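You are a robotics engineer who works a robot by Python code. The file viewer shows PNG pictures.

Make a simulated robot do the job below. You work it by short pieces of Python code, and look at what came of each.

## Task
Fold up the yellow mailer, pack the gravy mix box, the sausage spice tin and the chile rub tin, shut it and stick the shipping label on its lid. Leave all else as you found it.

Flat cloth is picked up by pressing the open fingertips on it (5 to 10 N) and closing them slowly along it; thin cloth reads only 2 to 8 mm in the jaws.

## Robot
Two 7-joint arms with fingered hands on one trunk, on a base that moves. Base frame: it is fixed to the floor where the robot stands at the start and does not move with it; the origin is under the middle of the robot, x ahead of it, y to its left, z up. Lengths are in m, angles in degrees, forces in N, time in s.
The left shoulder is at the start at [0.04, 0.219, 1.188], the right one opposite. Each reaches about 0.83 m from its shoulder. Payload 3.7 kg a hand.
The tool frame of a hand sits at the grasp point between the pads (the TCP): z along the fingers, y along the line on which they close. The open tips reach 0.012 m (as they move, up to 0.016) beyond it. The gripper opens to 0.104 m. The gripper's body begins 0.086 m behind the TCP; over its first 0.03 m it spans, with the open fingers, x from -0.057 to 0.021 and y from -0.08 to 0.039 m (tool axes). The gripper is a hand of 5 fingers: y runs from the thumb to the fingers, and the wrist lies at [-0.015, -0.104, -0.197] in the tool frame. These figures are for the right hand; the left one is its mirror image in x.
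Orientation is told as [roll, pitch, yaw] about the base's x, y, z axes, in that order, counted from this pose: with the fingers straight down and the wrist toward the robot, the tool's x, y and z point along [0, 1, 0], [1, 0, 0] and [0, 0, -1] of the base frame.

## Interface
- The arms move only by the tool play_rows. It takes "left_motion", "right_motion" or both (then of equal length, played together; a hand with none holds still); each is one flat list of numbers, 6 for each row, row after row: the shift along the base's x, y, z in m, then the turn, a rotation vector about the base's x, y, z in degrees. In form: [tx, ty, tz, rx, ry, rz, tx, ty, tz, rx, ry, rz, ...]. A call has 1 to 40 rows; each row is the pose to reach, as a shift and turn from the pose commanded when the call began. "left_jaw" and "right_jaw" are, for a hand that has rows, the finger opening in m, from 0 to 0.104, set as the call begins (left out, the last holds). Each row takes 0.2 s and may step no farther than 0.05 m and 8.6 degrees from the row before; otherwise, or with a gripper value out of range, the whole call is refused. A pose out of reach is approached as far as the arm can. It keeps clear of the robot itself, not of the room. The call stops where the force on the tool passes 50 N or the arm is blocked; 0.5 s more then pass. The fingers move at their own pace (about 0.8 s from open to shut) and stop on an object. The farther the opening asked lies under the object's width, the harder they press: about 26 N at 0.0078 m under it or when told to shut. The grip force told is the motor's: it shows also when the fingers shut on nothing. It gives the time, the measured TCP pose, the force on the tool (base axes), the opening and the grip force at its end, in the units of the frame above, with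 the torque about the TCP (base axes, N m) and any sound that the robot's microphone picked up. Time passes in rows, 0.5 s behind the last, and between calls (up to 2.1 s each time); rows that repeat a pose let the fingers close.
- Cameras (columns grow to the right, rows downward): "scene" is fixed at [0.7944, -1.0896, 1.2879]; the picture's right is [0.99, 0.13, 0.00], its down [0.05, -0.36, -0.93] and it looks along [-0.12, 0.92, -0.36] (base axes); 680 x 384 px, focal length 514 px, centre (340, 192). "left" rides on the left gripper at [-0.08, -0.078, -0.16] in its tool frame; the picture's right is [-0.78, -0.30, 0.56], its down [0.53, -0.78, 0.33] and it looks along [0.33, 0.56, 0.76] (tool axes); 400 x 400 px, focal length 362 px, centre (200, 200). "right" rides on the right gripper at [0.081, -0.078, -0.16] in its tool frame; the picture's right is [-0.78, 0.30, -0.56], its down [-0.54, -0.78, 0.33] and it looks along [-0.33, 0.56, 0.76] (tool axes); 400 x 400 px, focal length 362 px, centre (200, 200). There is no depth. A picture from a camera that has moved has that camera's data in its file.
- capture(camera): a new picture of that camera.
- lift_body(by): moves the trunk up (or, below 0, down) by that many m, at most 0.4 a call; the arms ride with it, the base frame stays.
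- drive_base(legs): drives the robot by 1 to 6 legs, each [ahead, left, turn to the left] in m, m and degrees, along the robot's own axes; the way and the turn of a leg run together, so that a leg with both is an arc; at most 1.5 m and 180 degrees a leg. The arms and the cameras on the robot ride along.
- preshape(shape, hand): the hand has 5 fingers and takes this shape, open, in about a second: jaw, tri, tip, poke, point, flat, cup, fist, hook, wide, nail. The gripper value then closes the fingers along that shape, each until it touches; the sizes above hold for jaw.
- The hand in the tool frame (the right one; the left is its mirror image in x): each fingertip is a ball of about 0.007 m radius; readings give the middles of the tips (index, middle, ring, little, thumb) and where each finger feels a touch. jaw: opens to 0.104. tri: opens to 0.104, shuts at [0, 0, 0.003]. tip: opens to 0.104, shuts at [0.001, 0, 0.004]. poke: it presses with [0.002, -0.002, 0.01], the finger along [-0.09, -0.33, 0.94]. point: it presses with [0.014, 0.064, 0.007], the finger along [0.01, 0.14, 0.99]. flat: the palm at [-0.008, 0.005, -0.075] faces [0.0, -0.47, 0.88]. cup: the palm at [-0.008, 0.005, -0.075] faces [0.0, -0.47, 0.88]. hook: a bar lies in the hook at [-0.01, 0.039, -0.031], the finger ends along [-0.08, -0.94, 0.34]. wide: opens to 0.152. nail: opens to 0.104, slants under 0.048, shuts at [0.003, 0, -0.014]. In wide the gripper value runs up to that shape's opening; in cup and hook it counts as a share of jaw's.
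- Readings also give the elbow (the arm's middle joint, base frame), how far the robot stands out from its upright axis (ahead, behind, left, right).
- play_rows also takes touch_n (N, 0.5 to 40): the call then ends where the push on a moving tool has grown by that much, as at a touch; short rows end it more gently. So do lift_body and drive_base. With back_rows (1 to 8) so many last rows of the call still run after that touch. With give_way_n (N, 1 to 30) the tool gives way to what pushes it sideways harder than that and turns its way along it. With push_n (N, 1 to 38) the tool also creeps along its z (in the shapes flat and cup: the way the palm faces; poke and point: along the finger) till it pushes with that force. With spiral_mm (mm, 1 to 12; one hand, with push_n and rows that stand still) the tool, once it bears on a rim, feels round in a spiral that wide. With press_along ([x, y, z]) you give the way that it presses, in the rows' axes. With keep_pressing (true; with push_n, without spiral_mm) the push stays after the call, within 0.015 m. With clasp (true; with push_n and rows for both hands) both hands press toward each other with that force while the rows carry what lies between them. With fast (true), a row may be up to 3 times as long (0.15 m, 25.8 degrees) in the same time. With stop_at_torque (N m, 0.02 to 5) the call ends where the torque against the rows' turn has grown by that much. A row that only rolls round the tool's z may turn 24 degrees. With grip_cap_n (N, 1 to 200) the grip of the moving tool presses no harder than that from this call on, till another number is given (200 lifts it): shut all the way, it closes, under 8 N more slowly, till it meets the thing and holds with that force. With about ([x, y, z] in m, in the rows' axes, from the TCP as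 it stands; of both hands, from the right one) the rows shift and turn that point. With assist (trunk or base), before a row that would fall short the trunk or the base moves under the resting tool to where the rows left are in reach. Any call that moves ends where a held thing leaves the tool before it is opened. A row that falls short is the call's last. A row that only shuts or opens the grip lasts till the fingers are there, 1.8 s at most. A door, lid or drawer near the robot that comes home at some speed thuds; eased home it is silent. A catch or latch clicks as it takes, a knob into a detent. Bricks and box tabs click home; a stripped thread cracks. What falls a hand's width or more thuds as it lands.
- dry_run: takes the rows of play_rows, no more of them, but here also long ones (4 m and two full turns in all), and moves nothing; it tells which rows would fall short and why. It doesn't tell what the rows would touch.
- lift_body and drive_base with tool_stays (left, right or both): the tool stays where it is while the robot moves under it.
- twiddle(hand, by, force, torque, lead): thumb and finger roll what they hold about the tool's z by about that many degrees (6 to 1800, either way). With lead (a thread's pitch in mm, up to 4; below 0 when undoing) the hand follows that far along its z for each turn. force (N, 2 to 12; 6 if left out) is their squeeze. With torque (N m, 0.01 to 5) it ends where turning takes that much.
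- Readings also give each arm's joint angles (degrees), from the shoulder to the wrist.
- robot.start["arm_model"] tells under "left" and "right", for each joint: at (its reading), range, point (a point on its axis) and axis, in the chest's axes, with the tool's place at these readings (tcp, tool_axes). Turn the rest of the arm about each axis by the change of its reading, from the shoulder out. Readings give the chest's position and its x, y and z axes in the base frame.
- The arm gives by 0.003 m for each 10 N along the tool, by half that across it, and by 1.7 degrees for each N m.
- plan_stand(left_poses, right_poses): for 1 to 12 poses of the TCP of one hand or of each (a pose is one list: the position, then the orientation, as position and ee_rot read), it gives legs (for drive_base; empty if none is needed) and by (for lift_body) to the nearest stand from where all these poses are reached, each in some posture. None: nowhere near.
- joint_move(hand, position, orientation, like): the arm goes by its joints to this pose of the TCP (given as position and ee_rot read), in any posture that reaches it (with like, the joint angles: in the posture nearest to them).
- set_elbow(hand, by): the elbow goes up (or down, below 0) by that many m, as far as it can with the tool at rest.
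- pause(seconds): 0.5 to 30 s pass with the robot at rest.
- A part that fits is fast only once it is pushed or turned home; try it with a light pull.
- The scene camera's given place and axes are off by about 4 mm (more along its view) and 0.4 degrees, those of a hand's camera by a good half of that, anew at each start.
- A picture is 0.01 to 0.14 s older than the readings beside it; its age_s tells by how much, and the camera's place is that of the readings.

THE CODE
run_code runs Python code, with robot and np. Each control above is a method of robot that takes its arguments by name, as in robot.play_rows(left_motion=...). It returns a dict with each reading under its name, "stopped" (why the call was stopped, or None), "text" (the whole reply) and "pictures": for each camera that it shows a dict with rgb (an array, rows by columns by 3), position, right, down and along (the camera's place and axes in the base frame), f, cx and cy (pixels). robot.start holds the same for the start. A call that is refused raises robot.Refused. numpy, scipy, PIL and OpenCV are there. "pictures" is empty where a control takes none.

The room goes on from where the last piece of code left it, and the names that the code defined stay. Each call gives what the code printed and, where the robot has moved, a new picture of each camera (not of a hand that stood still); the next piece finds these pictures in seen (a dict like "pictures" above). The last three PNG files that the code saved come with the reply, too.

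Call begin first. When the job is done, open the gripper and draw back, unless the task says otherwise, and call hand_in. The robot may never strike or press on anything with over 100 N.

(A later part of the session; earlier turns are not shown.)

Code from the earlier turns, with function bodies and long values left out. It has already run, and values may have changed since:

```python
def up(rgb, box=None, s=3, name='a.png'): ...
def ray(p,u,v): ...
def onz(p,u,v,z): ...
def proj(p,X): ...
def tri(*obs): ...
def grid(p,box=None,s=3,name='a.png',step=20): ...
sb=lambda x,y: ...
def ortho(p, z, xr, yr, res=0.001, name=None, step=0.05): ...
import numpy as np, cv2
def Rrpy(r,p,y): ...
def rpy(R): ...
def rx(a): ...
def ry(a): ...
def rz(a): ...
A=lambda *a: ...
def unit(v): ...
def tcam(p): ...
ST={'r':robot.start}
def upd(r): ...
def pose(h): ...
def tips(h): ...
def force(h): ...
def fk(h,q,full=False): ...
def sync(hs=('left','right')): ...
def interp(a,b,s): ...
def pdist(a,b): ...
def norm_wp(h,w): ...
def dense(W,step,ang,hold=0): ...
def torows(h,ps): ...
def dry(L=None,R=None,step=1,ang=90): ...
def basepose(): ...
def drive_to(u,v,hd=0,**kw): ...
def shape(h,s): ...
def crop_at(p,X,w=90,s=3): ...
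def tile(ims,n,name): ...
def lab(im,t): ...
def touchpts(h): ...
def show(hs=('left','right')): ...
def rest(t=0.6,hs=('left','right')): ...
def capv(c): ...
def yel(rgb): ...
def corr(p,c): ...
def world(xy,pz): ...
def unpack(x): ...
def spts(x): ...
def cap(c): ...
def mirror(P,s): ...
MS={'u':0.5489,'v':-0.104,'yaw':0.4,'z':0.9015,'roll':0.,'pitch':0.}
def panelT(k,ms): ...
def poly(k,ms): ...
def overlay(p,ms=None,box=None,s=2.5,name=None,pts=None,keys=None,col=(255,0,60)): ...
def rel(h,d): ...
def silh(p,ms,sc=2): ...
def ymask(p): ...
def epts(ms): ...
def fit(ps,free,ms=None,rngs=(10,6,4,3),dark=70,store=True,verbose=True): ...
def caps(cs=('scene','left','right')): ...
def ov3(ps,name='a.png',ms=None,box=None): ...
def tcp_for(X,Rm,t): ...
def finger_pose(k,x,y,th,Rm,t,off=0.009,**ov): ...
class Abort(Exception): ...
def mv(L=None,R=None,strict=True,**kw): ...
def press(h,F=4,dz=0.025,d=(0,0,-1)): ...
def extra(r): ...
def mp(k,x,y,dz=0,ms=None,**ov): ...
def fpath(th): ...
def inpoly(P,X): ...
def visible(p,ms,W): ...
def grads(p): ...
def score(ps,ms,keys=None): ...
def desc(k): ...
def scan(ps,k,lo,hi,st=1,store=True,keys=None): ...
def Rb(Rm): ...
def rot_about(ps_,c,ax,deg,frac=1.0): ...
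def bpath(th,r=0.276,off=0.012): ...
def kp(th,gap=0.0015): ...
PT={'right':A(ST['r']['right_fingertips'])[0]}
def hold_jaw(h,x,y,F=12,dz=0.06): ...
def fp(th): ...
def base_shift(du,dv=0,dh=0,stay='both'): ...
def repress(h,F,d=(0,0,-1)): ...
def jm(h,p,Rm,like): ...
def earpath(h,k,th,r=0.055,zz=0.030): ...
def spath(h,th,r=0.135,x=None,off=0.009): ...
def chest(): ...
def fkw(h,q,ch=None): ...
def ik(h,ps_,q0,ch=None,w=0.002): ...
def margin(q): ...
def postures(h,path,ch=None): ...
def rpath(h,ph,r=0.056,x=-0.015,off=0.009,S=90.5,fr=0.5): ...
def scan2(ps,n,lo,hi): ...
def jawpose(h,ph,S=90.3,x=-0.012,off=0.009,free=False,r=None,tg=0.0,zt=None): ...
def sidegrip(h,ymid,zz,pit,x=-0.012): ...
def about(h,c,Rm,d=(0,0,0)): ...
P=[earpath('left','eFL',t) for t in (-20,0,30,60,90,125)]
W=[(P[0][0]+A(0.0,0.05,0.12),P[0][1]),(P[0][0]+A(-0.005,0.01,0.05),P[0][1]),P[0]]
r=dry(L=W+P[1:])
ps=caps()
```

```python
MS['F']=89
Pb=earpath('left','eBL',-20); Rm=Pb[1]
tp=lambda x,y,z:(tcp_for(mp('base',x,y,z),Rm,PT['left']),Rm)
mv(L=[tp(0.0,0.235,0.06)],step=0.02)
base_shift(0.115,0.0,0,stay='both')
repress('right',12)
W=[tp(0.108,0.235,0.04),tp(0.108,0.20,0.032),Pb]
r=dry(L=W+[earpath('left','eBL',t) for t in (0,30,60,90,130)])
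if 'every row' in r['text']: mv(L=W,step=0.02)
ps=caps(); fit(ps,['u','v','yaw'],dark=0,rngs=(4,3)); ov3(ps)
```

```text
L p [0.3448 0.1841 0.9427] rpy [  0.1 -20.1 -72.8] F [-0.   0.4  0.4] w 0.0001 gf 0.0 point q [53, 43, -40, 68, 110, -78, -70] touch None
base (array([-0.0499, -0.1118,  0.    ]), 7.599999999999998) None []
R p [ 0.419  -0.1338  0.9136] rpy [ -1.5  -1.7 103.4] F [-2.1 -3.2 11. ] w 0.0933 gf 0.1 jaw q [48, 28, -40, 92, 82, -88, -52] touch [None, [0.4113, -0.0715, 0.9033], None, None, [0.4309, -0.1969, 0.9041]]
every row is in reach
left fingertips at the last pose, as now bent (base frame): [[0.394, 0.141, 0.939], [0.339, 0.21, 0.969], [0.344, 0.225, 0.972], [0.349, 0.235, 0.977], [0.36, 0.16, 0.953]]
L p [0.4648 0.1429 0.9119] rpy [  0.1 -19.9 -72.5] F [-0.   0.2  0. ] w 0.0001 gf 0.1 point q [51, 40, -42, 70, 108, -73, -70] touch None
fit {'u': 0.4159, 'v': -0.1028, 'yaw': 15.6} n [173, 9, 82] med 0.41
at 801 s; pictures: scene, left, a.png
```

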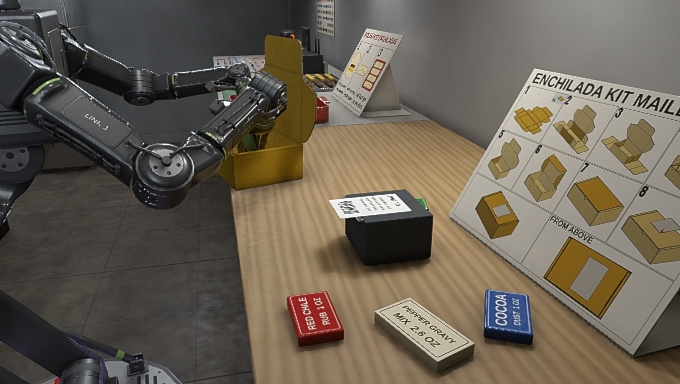

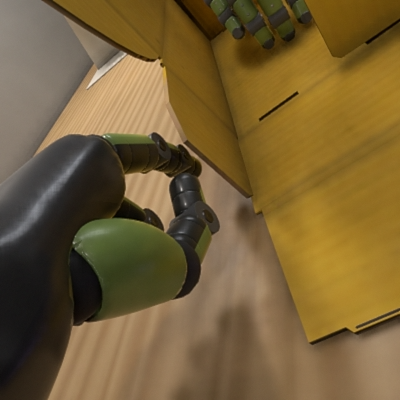

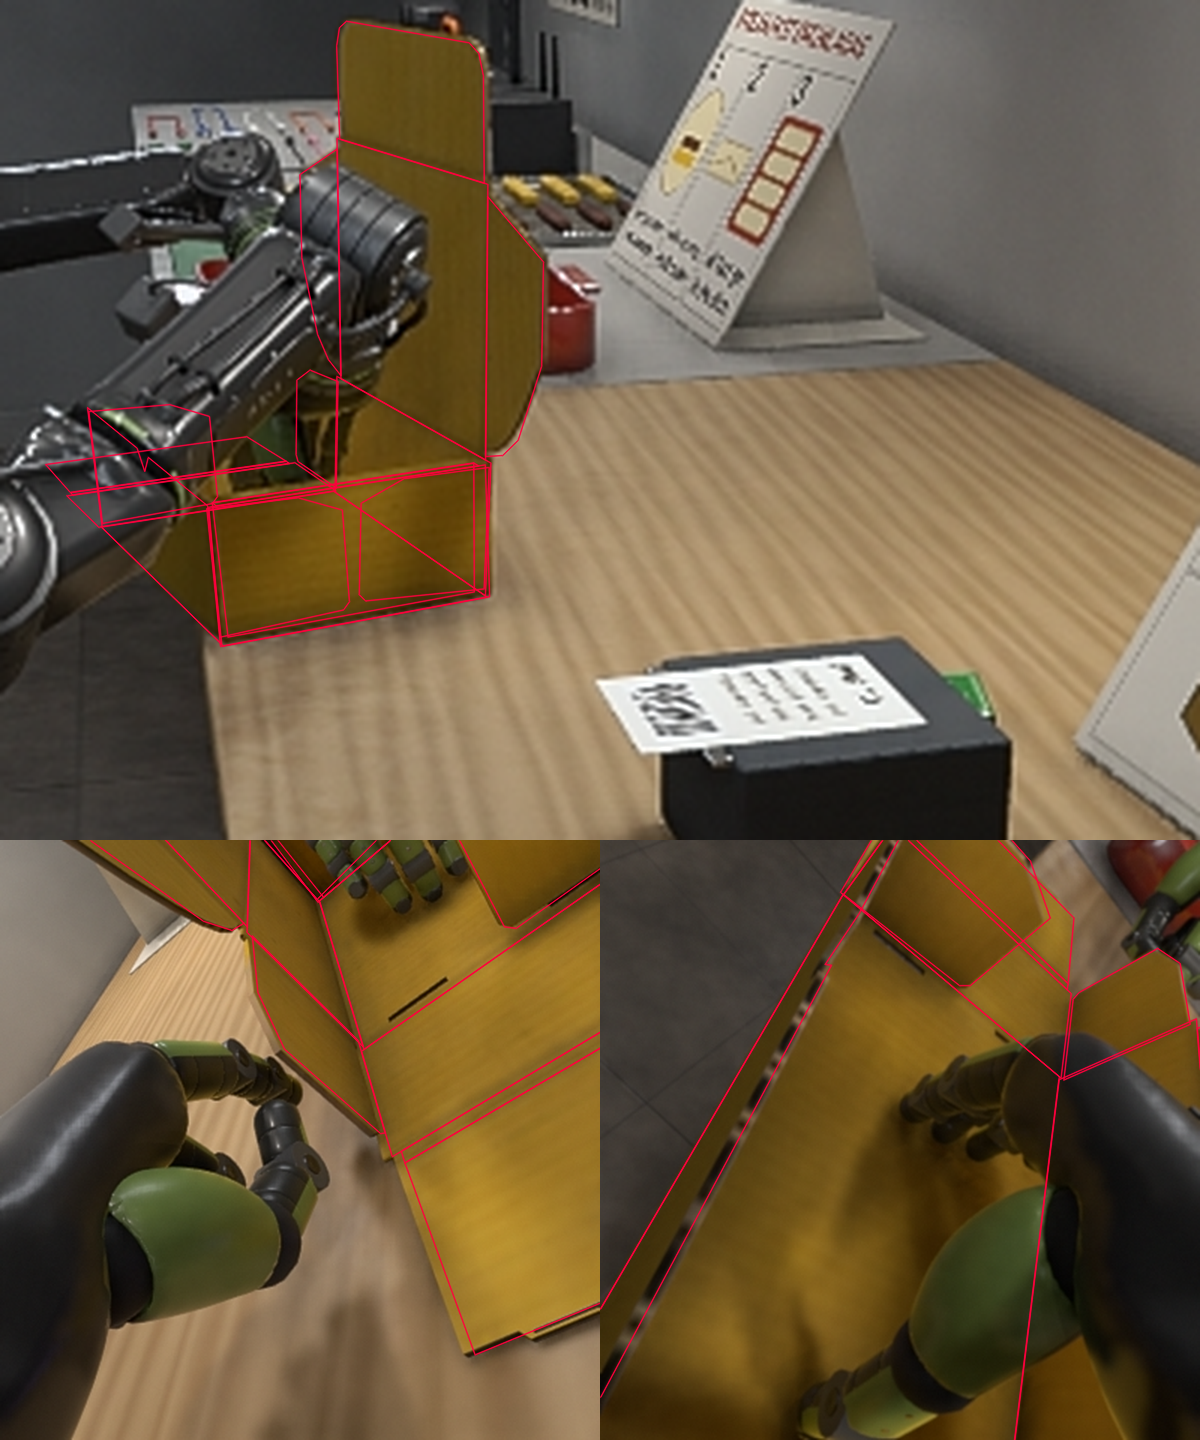

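```python
MS['yaw']=15.2
mv(L=[earpath('left','eBL',t) for t in range(-10,61,10)],step=0.012)
mv(L=[earpath('left','eBL',t) for t in (70,80,90,100,110,118,124,128)],step=0.012)
mv(L=[earpath('left','eBL',t) for t in (116,103,90,76)],step=0.015)
mv(L=[rel('left',(-0.035,0.04,0.03))],step=0.02)
ps=caps(); MS['eBL']=90; fit(ps,['u','v','yaw'],dark=0,rngs=(4,3)); scan(ps,'eBL',70,110); ov3(ps); show('right')
```

```text
L p [0.3952 0.1152 0.9164] rpy [  0.1 -19.8 -65.7] F [ 0.3  1.4 -0.7] w 0.0964 gf 0.1 point q [38, 51, -40, 98, 103, -58, -51] touch [[0.4051, 0.047, 0.9345], None, None, None, None]
L p [0.3961 0.0494 0.9176] rpy [ -0.2 -20.1 -56.9] F [-0.2  1.1 -0.7] w 0.0 gf 0.0 point q [39, 48, -46, 108, 83, -47, -27] touch [[0.423, -0.0128, 0.9368], None, None, None, None]
L p [0.3912 0.0978 0.9173] rpy [  0.2 -20.2 -63.5] F [-1.1 -0.2 -0.9] w 0.0 gf 0.0 point q [38, 52, -41, 103, 100, -54, -46] touch None
L p [0.3555 0.1379 0.9481] rpy [  0.3 -20.2 -63.5] F [ 0.  -0.2  0.6] w 0.0 gf 0.1 point q [33, 62, -35, 108, 108, -55, -49] touch None
fit {'u': 0.4169, 'v': -0.1026, 'yaw': 15.6} n [167, 99, 67] med 0.46
scan eBL [(86.0, 9.7), (78.0, 9.1), (75.0, 9.0), (95.0, 6.9)] med 7.7
R p [ 0.4192 -0.1333  0.9127] rpy [ -1.5  -1.6 103.3] F [-2.  -1.  10.2] w 0.0936 gf 0.1 jaw q [48, 28, -40, 92, 82, -88, -52] touch [None, [0.4119, -0.0716, 0.9023], None, None, [0.4311, -0.1936, 0.9031]]
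at 811 s; pictures: scene, left, a.png
```

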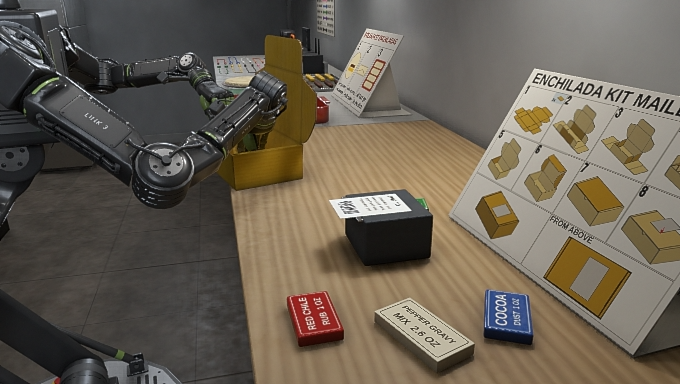

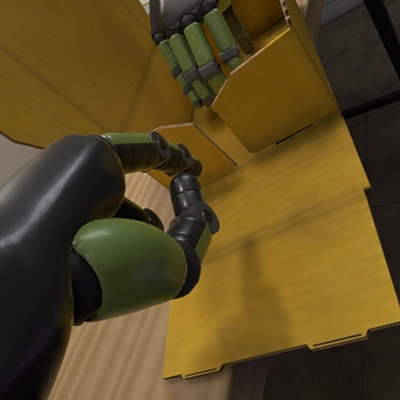

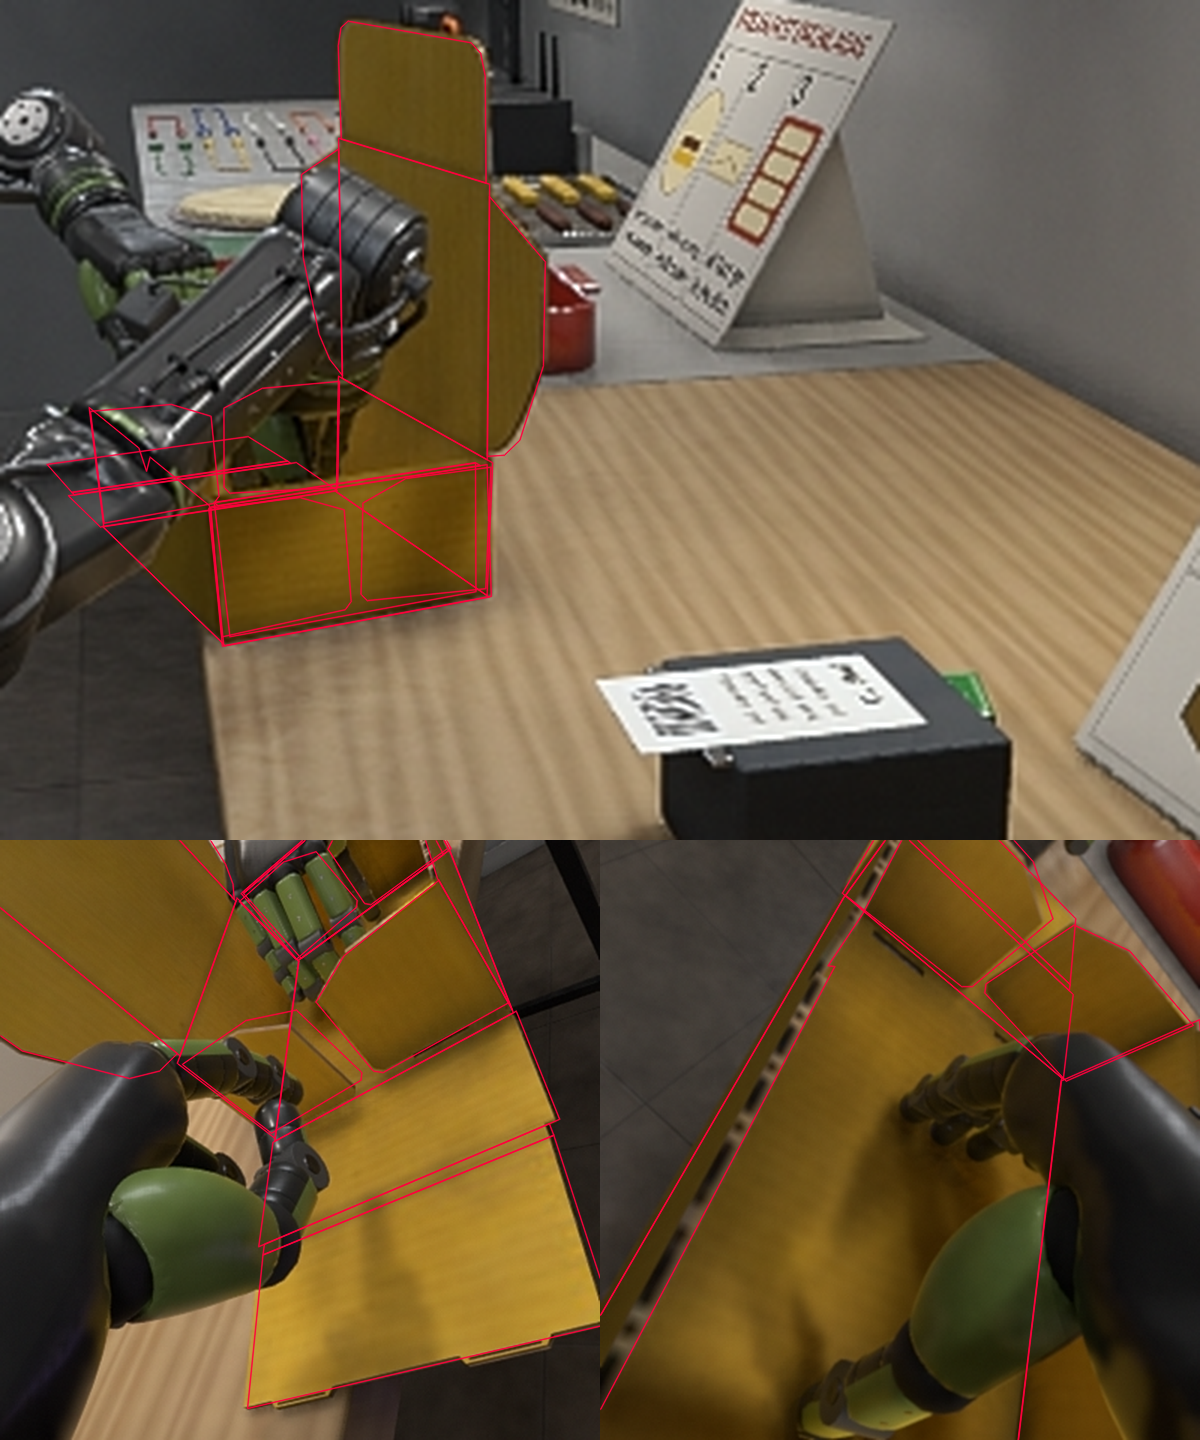

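```python
mv(L=[earpath('left','eBL',t) for t in (66,80,90,100,110,118,126,132,138)],step=0.012)
mv(L=[earpath('left','eBL',t) for t in (126,114,103,90,76)],step=0.015)
mv(L=[rel('left',(-0.035,0.04,0.03))],step=0.02)
ps=caps(); MS['eBL']=90; scan(ps[1:],'eBL',70,110); ov3(ps); show('right')
```

```text
L p [0.4047 0.0431 0.9164] rpy [  0.1 -20.  -56.5] F [-2.1  0.8  0.8] w 0.0961 gf 0.0 point q [40, 47, -47, 108, 81, -47, -25] touch [[0.4332, -0.0184, 0.9351], None, None, None, None]
L p [0.3888 0.0973 0.9181] rpy [  0.2 -20.1 -63.1] F [-1.1  0.4 -1. ] w 0.0961 gf 0.1 point q [38, 53, -42, 103, 99, -53, -45] touch None
L p [0.3531 0.1379 0.9471] rpy [  0.3 -20.1 -63. ] F [ 0.6 -0.3 -0.4] w 0.0961 gf 0.0 point q [33, 63, -36, 109, 108, -54, -48] touch None
scan eBL [(88.0, 7.7), (83.0, 6.7), (79.0, 6.3), (101.0, 5.4)] med 5.8
R p [ 0.4191 -0.1331  0.9118] rpy [ -1.5  -1.5 103.2] F [-0.5  0.5  9.8] w 0.0937 gf 0.0 jaw q [48, 28, -40, 92, 82, -88, -51] touch [None, [0.4125, -0.0706, 0.9026], None, None, [0.4307, -0.1938, 0.9024]]
at 819 s; pictures: scene, left, a.png
```

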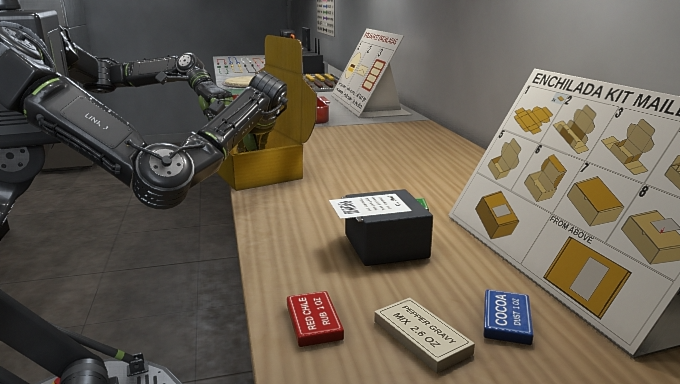

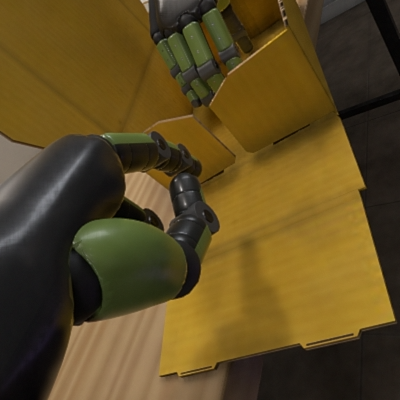

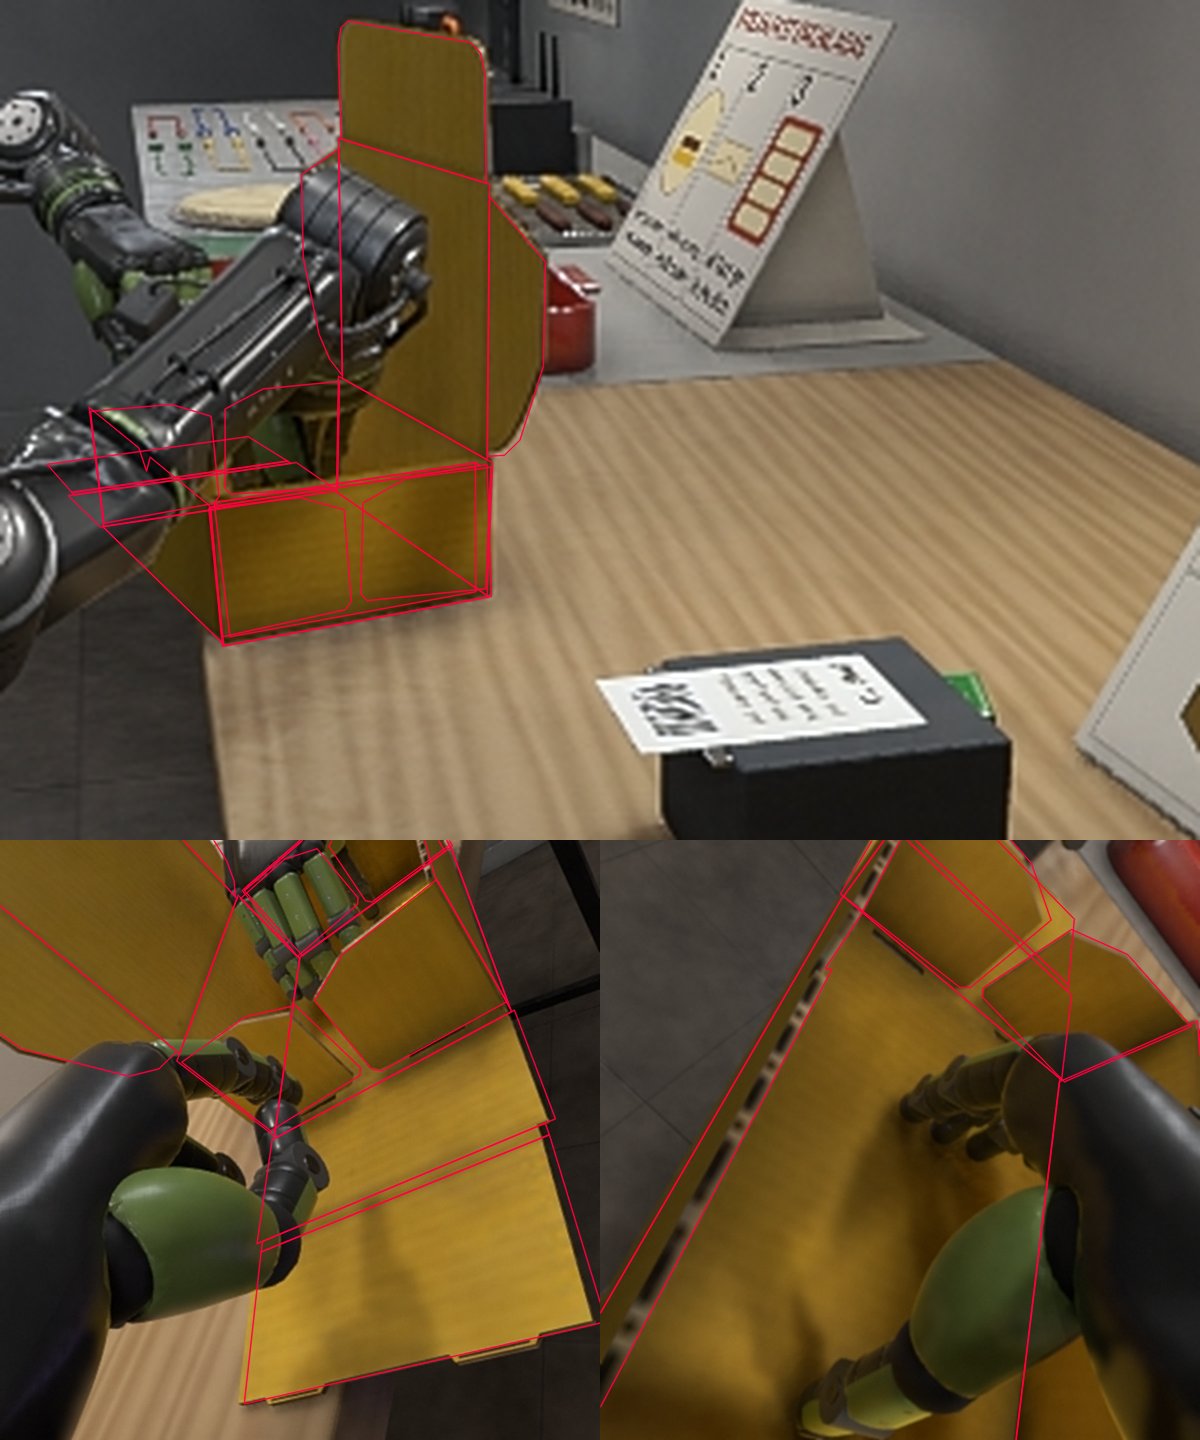

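```python
MS['eBL']=88
mv(L=[rel('left',(-0.04,0.05,0.05)),rel('left',(-0.06,0.10,0.10))],step=0.025)
shape('left','flat')
sync('right'); Rm=Rb(Rrpy(0,-0.5,89))
mv(R=[rel('right',(0,0,0.02))],step=0.005)
mv(R=[rel('right',(0,0,0))],rj=0.07,hold=3,quiet=True)
X=mp('base',-0.008,-0.052)
mv(R=[(A(X[0],X[1],0.93),Rm),A(X[0],X[1],0.922)],step=0.008)
press('right',14)
P0=spath('left',0,off=0.018); d0=P0[1]@unit(A(0,0.88,0.47)); print(d0)
PS=[(P0[0]-d0*0.055,P0[1]),P0]+[spath('left',t) for t in (15,30,50,70,90)]+[rpath('left',p) for p in (0,30,60,95)]+[jawpose('left',p)[0] for p in (88,120,150,167)]+[sidegrip('left',0.113,0.024,10)]
for p in PS: print(p[0].round(3),rpy(p[1]).round())
postures('left',PS)
print(tips('right').round(3))
```

```text
L p [0.2932 0.2397 1.0466] rpy [  0.3 -20.1 -63. ] F [ 0.5 -0.4  0.4] w 0.0961 gf 0.1 point q [25, 88, -22, 108, 138, -61, -64] touch None
left flat []
R p [ 0.4184 -0.1335  0.9275] rpy [ -1.3  -1.5 103.3] F [-0.4 -0.2 -0.5] w 0.097 gf 0.0 jaw q [49, 28, -40, 92, 82, -90, -50] touch None
R p [ 0.4237 -0.1548  0.9173] rpy [  0.4  -0.7 104.9] F [-0.1 -0.6 -0.5] w 0.0686 gf 0.1 jaw q [49, 29, -39, 89, 84, -92, -54] touch None
R p [ 0.4234 -0.1549  0.915 ] rpy [ -0.   -0.4 105. ] F [-2.1 -0.9 14.5] w 0.0679 gf 2.1 jaw q [49, 29, -40, 89, 84, -91, -55] touch [[0.403, -0.1173, 0.9036], [0.4216, -0.1114, 0.9034], None, None, [0.431, -0.2019, 0.9042]]
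[ 0.6698 -0.7026  0.2401]
[0.208 0.207 0.785] [ -0. -42. -46.]
[0.245 0.169 0.798] [ -0. -42. -46.]
[0.244 0.168 0.844] [ -0. -41. -46.]
[0.257 0.168 0.881] [  0. -38. -52.]
[0.28  0.155 0.925] [  0. -34. -59.]
[0.307 0.131 0.957] [  0. -29. -66.]
[0.318 0.092 0.974] [  0. -25. -66.]
[0.326 0.094 0.98 ] [  0. -25. -68.]
[0.33  0.073 0.992] [  0. -15. -68.]
[0.335 0.055 0.992] [ -0.  -5. -68.]
[0.337 0.045 0.983] [  0.   8. -68.]
[ 0.379 -0.013  0.973] [  0. -35. -74.]
[ 0.379 -0.012  0.957] [  0. -17. -74.]
[ 0.377 -0.005  0.946] [  0.  -3. -74.]
[0.375 0.001 0.942] [  0.   2. -74.]
[0.375 0.003 0.928] [  0.  10. -74.]
[-20.  75. -36.  98.  17.  45.  24.] -> [  64.   31.  -64.  101. -101.   79.  161.] margin 2 True elbow [-0.1   0.41  1.09] [0.19 0.29 1.07]
[ 16.  80. -80.  98.  33.  49.  12.] -> [ 78.  34. -83. 101. -92.  66. 162.] margin 2 True elbow [-0.06  0.43  1.12] [0.2  0.31 1.13]
[-29.  25.  23.  98. 115. -69. -97.] -> [ 48.  19. -40. 101.  63. -99. -26.] margin 16 True elbow [-0.18  0.24  0.93] [0.18 0.24 0.99]
[ -34.   40.   12.   98.  132.  -56. -107.] -> [ 53.  25. -49. 101.  70. -91. -23.] margin 24 True elbow [-0.19  0.3   0.98] [0.18 0.26 1.02]
[ 27.  80. -93.  98.  36.  50.  10.] -> [ 86.  34. -93. 101. -87.  60. 162.] margin 3 True elbow [-0.05  0.43  1.12] [0.2  0.31 1.17]
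[-34.  40.  12.  98. -48.  56.  73.] -> [  53.   24.  -49.  101. -110.   91.  157.] margin 4 True elbow [-0.19  0.3   0.98] [0.18 0.26 1.02]
[-25.  19.  29.  98. 107. -77. -94.] -> [  45.   16.  -35.  101.   59. -103.  -28.] margin 10 True elbow [-0.17  0.21  0.91] [0.17 0.22 0.98]
[[ 0.408 -0.119  0.911]
 [ 0.424 -0.111  0.912]
 [ 0.439 -0.106  0.916]
 [ 0.454 -0.102  0.928]
 [ 0.434 -0.196  0.912]]
at 832 s; pictures: scene, right, left
```

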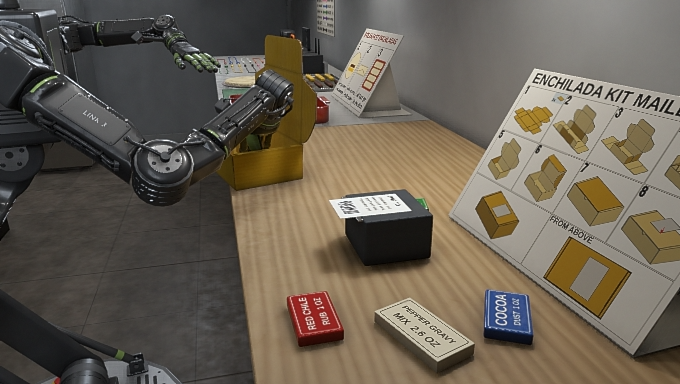

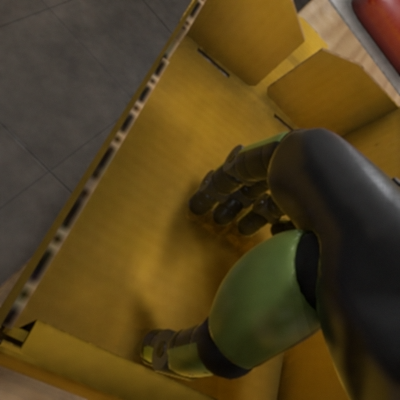

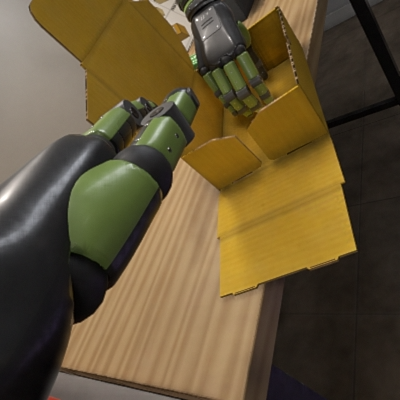

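```python
Rm=Rrpy(0,-36,-50); pi=A(0.17,0.33,0.93)
for sd in ([-30,32,18,100,122,-62,-100],[0,60,0,100,130,-60,-80]):
    q,e=ik('left',(pi,Rm),sd); print(q.round(),e,margin(q))
r=dry(L=[(A(0.2,0.33,1.03),Rrpy(0,-25,-58)),(pi,Rm)]+PS[:7])
mv(L=[(A(0.2,0.33,1.03),Rrpy(0,-25,-58)),(pi,Rm)],step=0.025,ang=4)
```

```text
[-41.  47.  47. 101. 131. -80. -83.] 0.00048694634868331945 25.39961889517354
[-37.  45.  47. 101. 128. -82. -81.] 0.0008721757416737032 28.747008884439666
every row is in reach
left fingertips at the last pose, as now bent (base frame): [[0.302, 0.139, 1.041], [0.327, 0.147, 1.04], [0.334, 0.169, 1.036], [0.334, 0.202, 1.042], [0.251, 0.151, 1.044]]
L p [0.1646 0.333  0.9321] rpy [  0.2 -36.1 -49.9] F [0.2 0.8 0.1] w 0.0961 gf 0.0 flat q [96, 115, -123, 101, 165, -64, -112] touch None
at 835 s; pictures: scene, left
```

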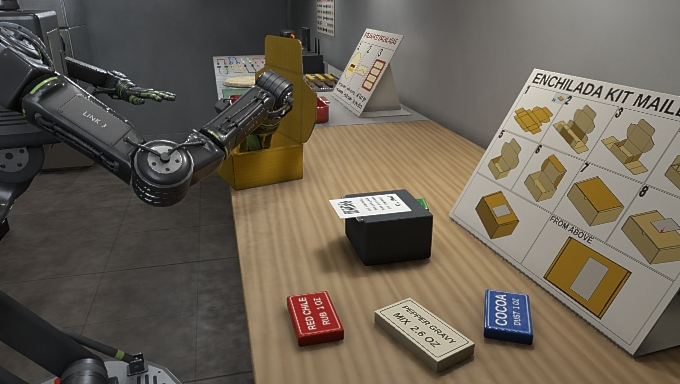

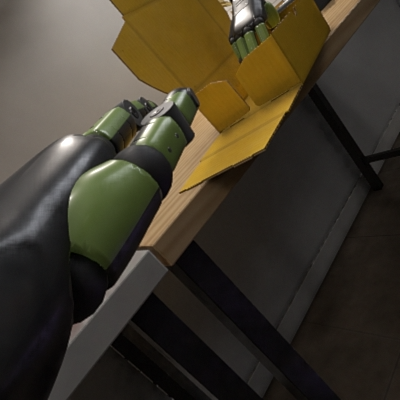

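```python
def jsim(h,q1,pts=None,n=11):
    q0=A(ST['r'][h+'_joint angles'])
    for t in np.linspace(0,1,n):
        p,R,o=fkw(h,q0+(A(q1)-q0)*t); T=p+A(ST['r'][h+'_fingertips'])@R.T
        print(round(t,1),'tcp',p.round(3),'tips max u',T[:,0].max().round(3),'mid',T[1].round(3),'elbow',o[3].round(2))
q,e=ik('left',(pi,Rm),[-37,45,47,101,128,-82,-81]); jsim('left',q)
```

```text
0.0 tcp [0.163 0.334 0.933] tips max u 0.231 mid [0.219 0.284 1.011] elbow [-0.2   0.39  1.16]
0.1 tcp [0.184 0.332 0.956] tips max u 0.253 mid [0.233 0.265 1.025] elbow [-0.16  0.41  1.19]
0.2 tcp [0.21  0.311 0.969] tips max u 0.277 mid [0.247 0.232 1.032] elbow [-0.12  0.42  1.2 ]
0.3 tcp [0.234 0.279 0.975] tips max u 0.295 mid [0.259 0.194 1.037] elbow [-0.08  0.43  1.19]
0.4 tcp [0.252 0.244 0.977] tips max u 0.307 mid [0.267 0.158 1.041] elbow [-0.05  0.43  1.17]
0.5 tcp [0.263 0.215 0.978] tips max u 0.314 mid [0.271 0.131 1.046] elbow [-0.04  0.43  1.13]
0.6 tcp [0.269 0.2   0.977] tips max u 0.317 mid [0.275 0.122 1.051] elbow [-0.04  0.42  1.09]
0.7 tcp [0.267 0.204 0.973] tips max u 0.317 mid [0.278 0.132 1.053] elbow [-0.06  0.41  1.06]
0.8 tcp [0.254 0.229 0.963] tips max u 0.309 mid [0.276 0.164 1.046] elbow [-0.09  0.39  1.03]
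0.9 tcp [0.224 0.274 0.946] tips max u 0.286 mid [0.261 0.215 1.029] elbow [-0.14  0.36  1.01]
1.0 tcp [0.17 0.33 0.93] tips max u 0.239 mid [0.226 0.28  1.007] elbow [-0.19  0.33  1.01]
at 835 s; pictures: none, as the robot has not moved
```

```python
jm('left',pi,Rm,q.round(1))
mv(L=[(A(0.18,0.27,0.82),Rrpy(0,-41,-47)),PS[0]],step=0.025,ang=4)
print(tips('left').round(3))
repress('right',14)
ps=caps(); fit(ps,['u','v','yaw'],dark=0,rngs=(4,3)); ov3(ps)
```

```text
L p [0.1697 0.3303 0.9298] rpy [  0.3 -36.1 -50.3] F [-0.4 -0.2  0.6] w 0.0961 gf 0.1 flat q [-38, 45, 48, 100, 128, -82, -82] touch None
None []
L p [0.208  0.2086 0.7855] rpy [ -0.6 -42.  -45.8] F [ 0.4 -0.1 -0.3] w 0.0961 gf 0.1 flat q [-28, 25, 24, 98, 114, -70, -96] touch None
[[0.238 0.161 0.868]
 [0.262 0.169 0.87 ]
 [0.27  0.19  0.863]
 [0.271 0.224 0.863]
 [0.186 0.173 0.859]]
R p [ 0.4239 -0.1546  0.9139] rpy [  0.   -0.4 104.7] F [ 0.6  0.7 12.9] w 0.068 gf 0.6 jaw q [49, 29, -40, 89, 84, -91, -54] touch [[0.4025, -0.1145, 0.9036], [0.421, -0.1115, 0.9028], None, None, [0.432, -0.2038, 0.9019]]
fit {'u': 0.4178, 'v': -0.1014, 'yaw': 15.4} n [165, 31, 12] med 0.35
at 844 s; pictures: scene, left, a.png
```

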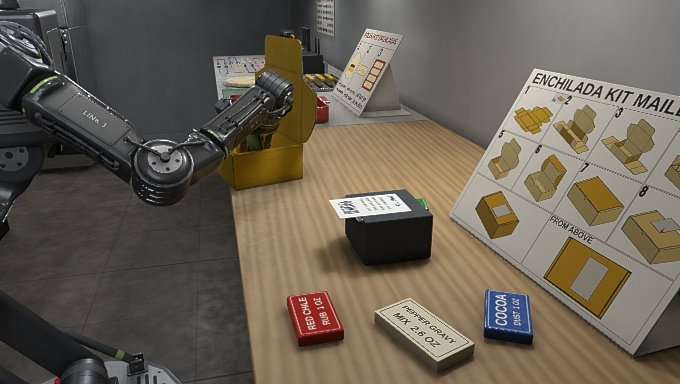

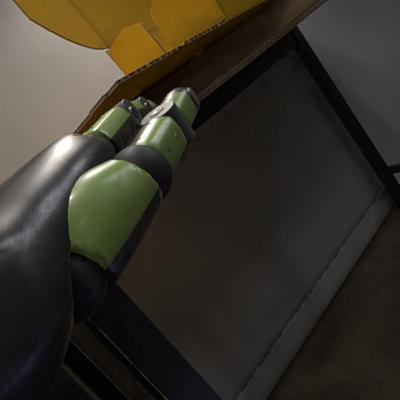

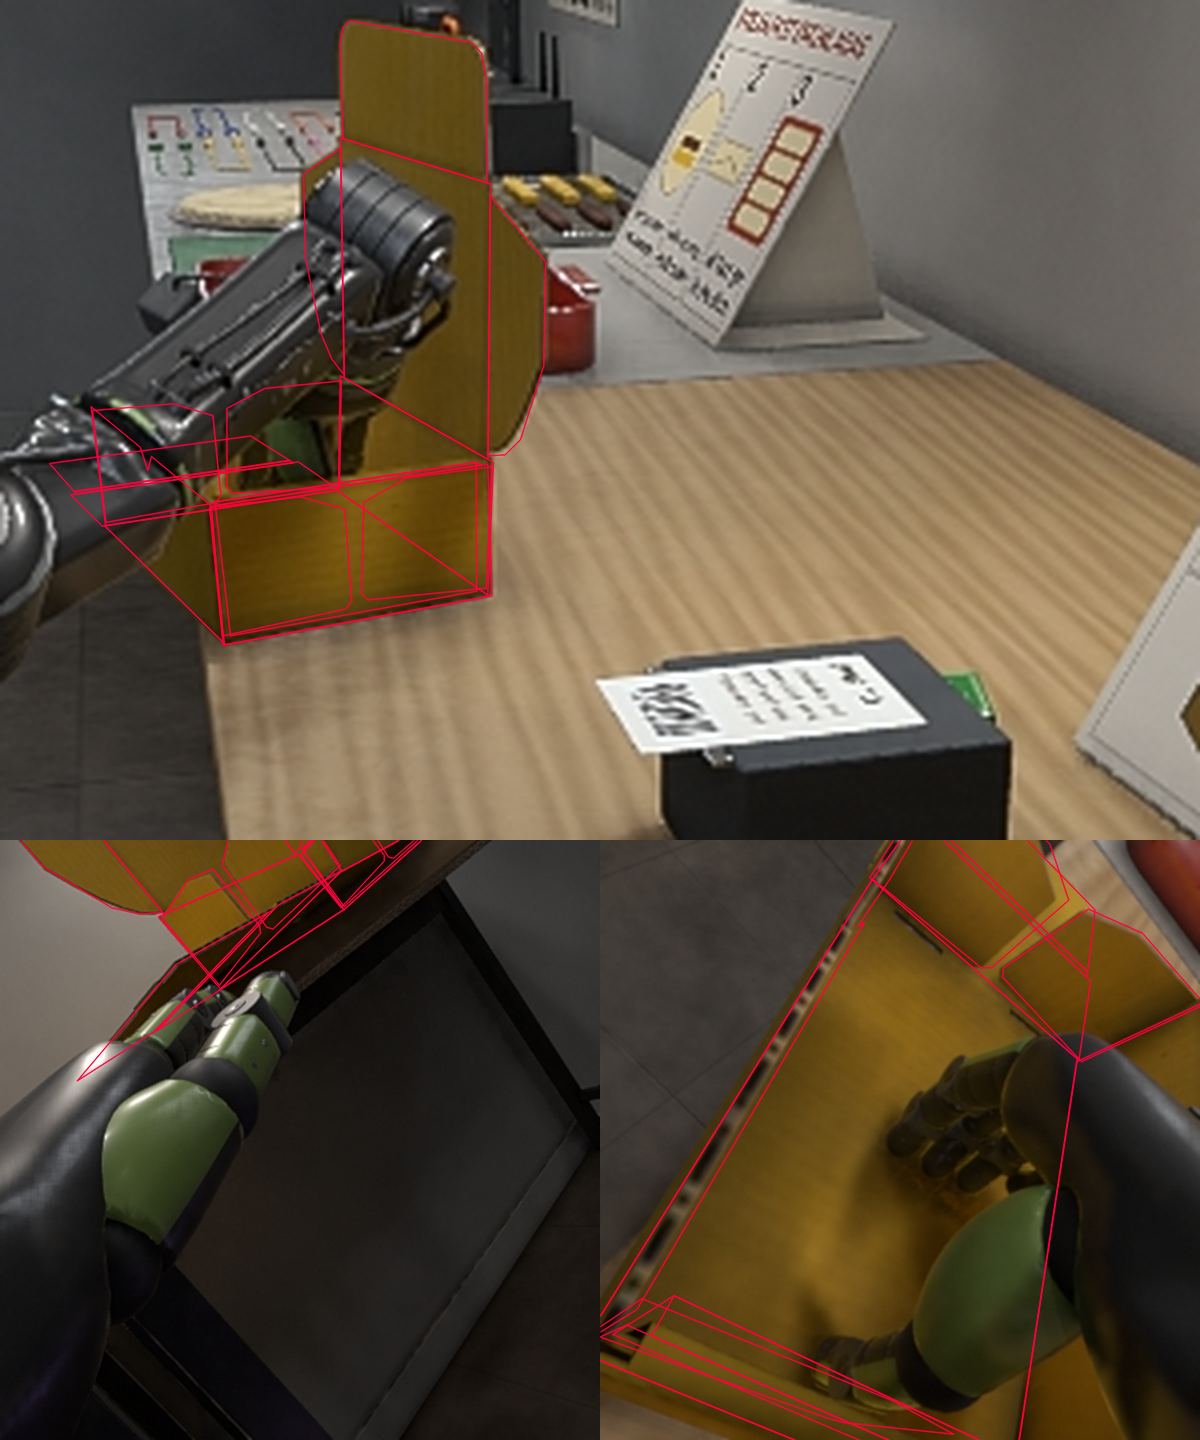

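```python
mv(L=[spath('left',0,off=0.018)],step=0.012)
mv(L=[spath('left',t) for t in (4,8,12,16,20,25,30,35,40,45,50)],step=0.012)
ps=caps(); MS['SL']=50; ov3(ps); show('right')
```

```text
L p [0.2461 0.1716 0.7986] rpy [ -0.7 -41.9 -45.7] F [-0.2 -0.2  0.4] w 0.0961 gf 0.1 flat q [-25, 25, 17, 103, 110, -63, -90] touch None
L p [0.2826 0.1573 0.9261] rpy [ -0.5 -33.6 -58.7] F [-1.  -0.  -0.3] w 0.0961 gf 0.1 flat q [-10, 44, 12, 116, 106, -66, -60] touch [None, [0.3319, 0.0892, 1.0026], None, None, None]
R p [ 0.424  -0.1545  0.9139] rpy [ -0.2  -0.5 104.8] F [ 0.1 -1.3 14.3] w 0.068 gf 0.6 jaw q [49, 29, -40, 89, 84, -91, -54] touch [[0.4028, -0.1128, 0.9027], [0.4224, -0.1116, 0.9033], None, None, [0.4316, -0.2033, 0.9028]]
at 850 s; pictures: scene, left, a.png
```

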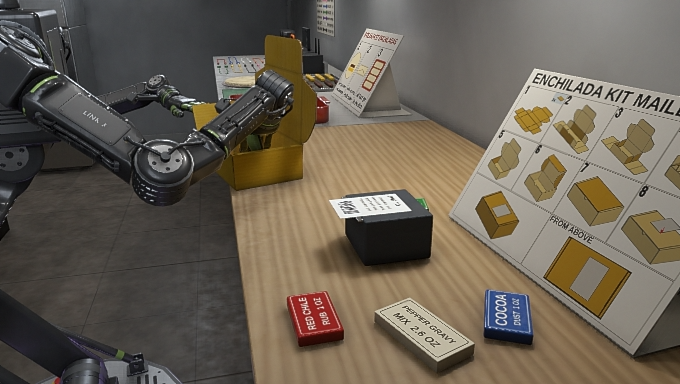

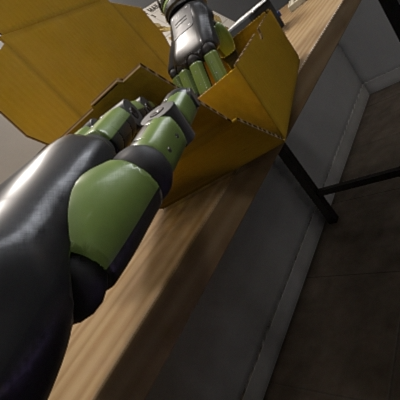

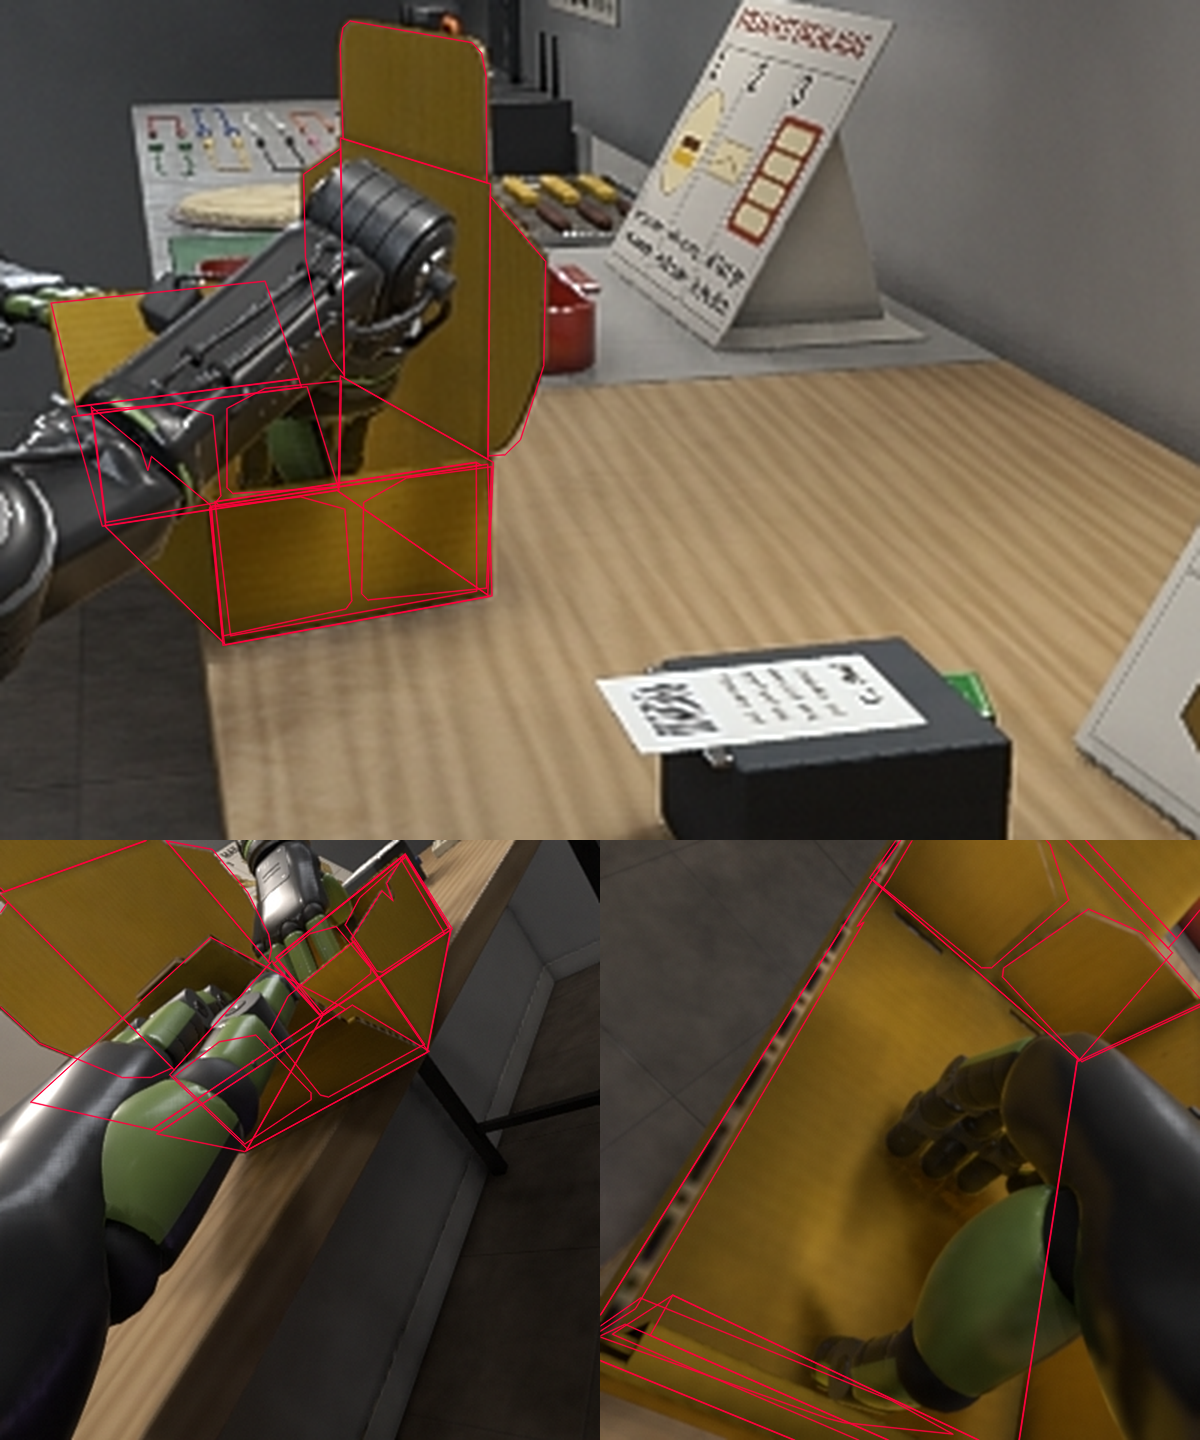

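```python
mv(L=[spath('left',t) for t in (55,60,65,70,75,80,85,90)],step=0.012)
mv(L=[rpath('left',p) for p in (0,10,20,30,40,50)],step=0.01)
ps=caps(); MS.update(SL=90.5,TL=25,IL=25); ov3(ps); show('right')
```

```text
L p [0.3198 0.0937 0.9743] rpy [ -0.1 -24.9 -66.4] F [-0.3  0.   0.6] w 0.0961 gf 0.0 flat q [18, 47, -10, 118, 96, -69, -40] touch [None, [0.365, 0.0082, 1.0465], None, None, None]
L p [0.3362 0.0615 0.9935] rpy [ -0.3  -8.3 -68.4] F [0.2 0.3 0.9] w 0.0961 gf 0.1 flat q [41, 41, -28, 117, 85, -83, -22] touch [None, [0.3843, -0.034, 1.0242], None, None, None]
R p [ 0.4242 -0.1545  0.9139] rpy [ -0.1  -0.5 104.8] F [-0.7  0.7 13. ] w 0.068 gf 0.3 jaw q [49, 29, -40, 89, 84, -91, -54] touch [[0.4032, -0.1147, 0.9033], [0.421, -0.1117, 0.9034], None, None, [0.4319, -0.2024, 0.9025]]
at 855 s; pictures: scene, left, a.png
```

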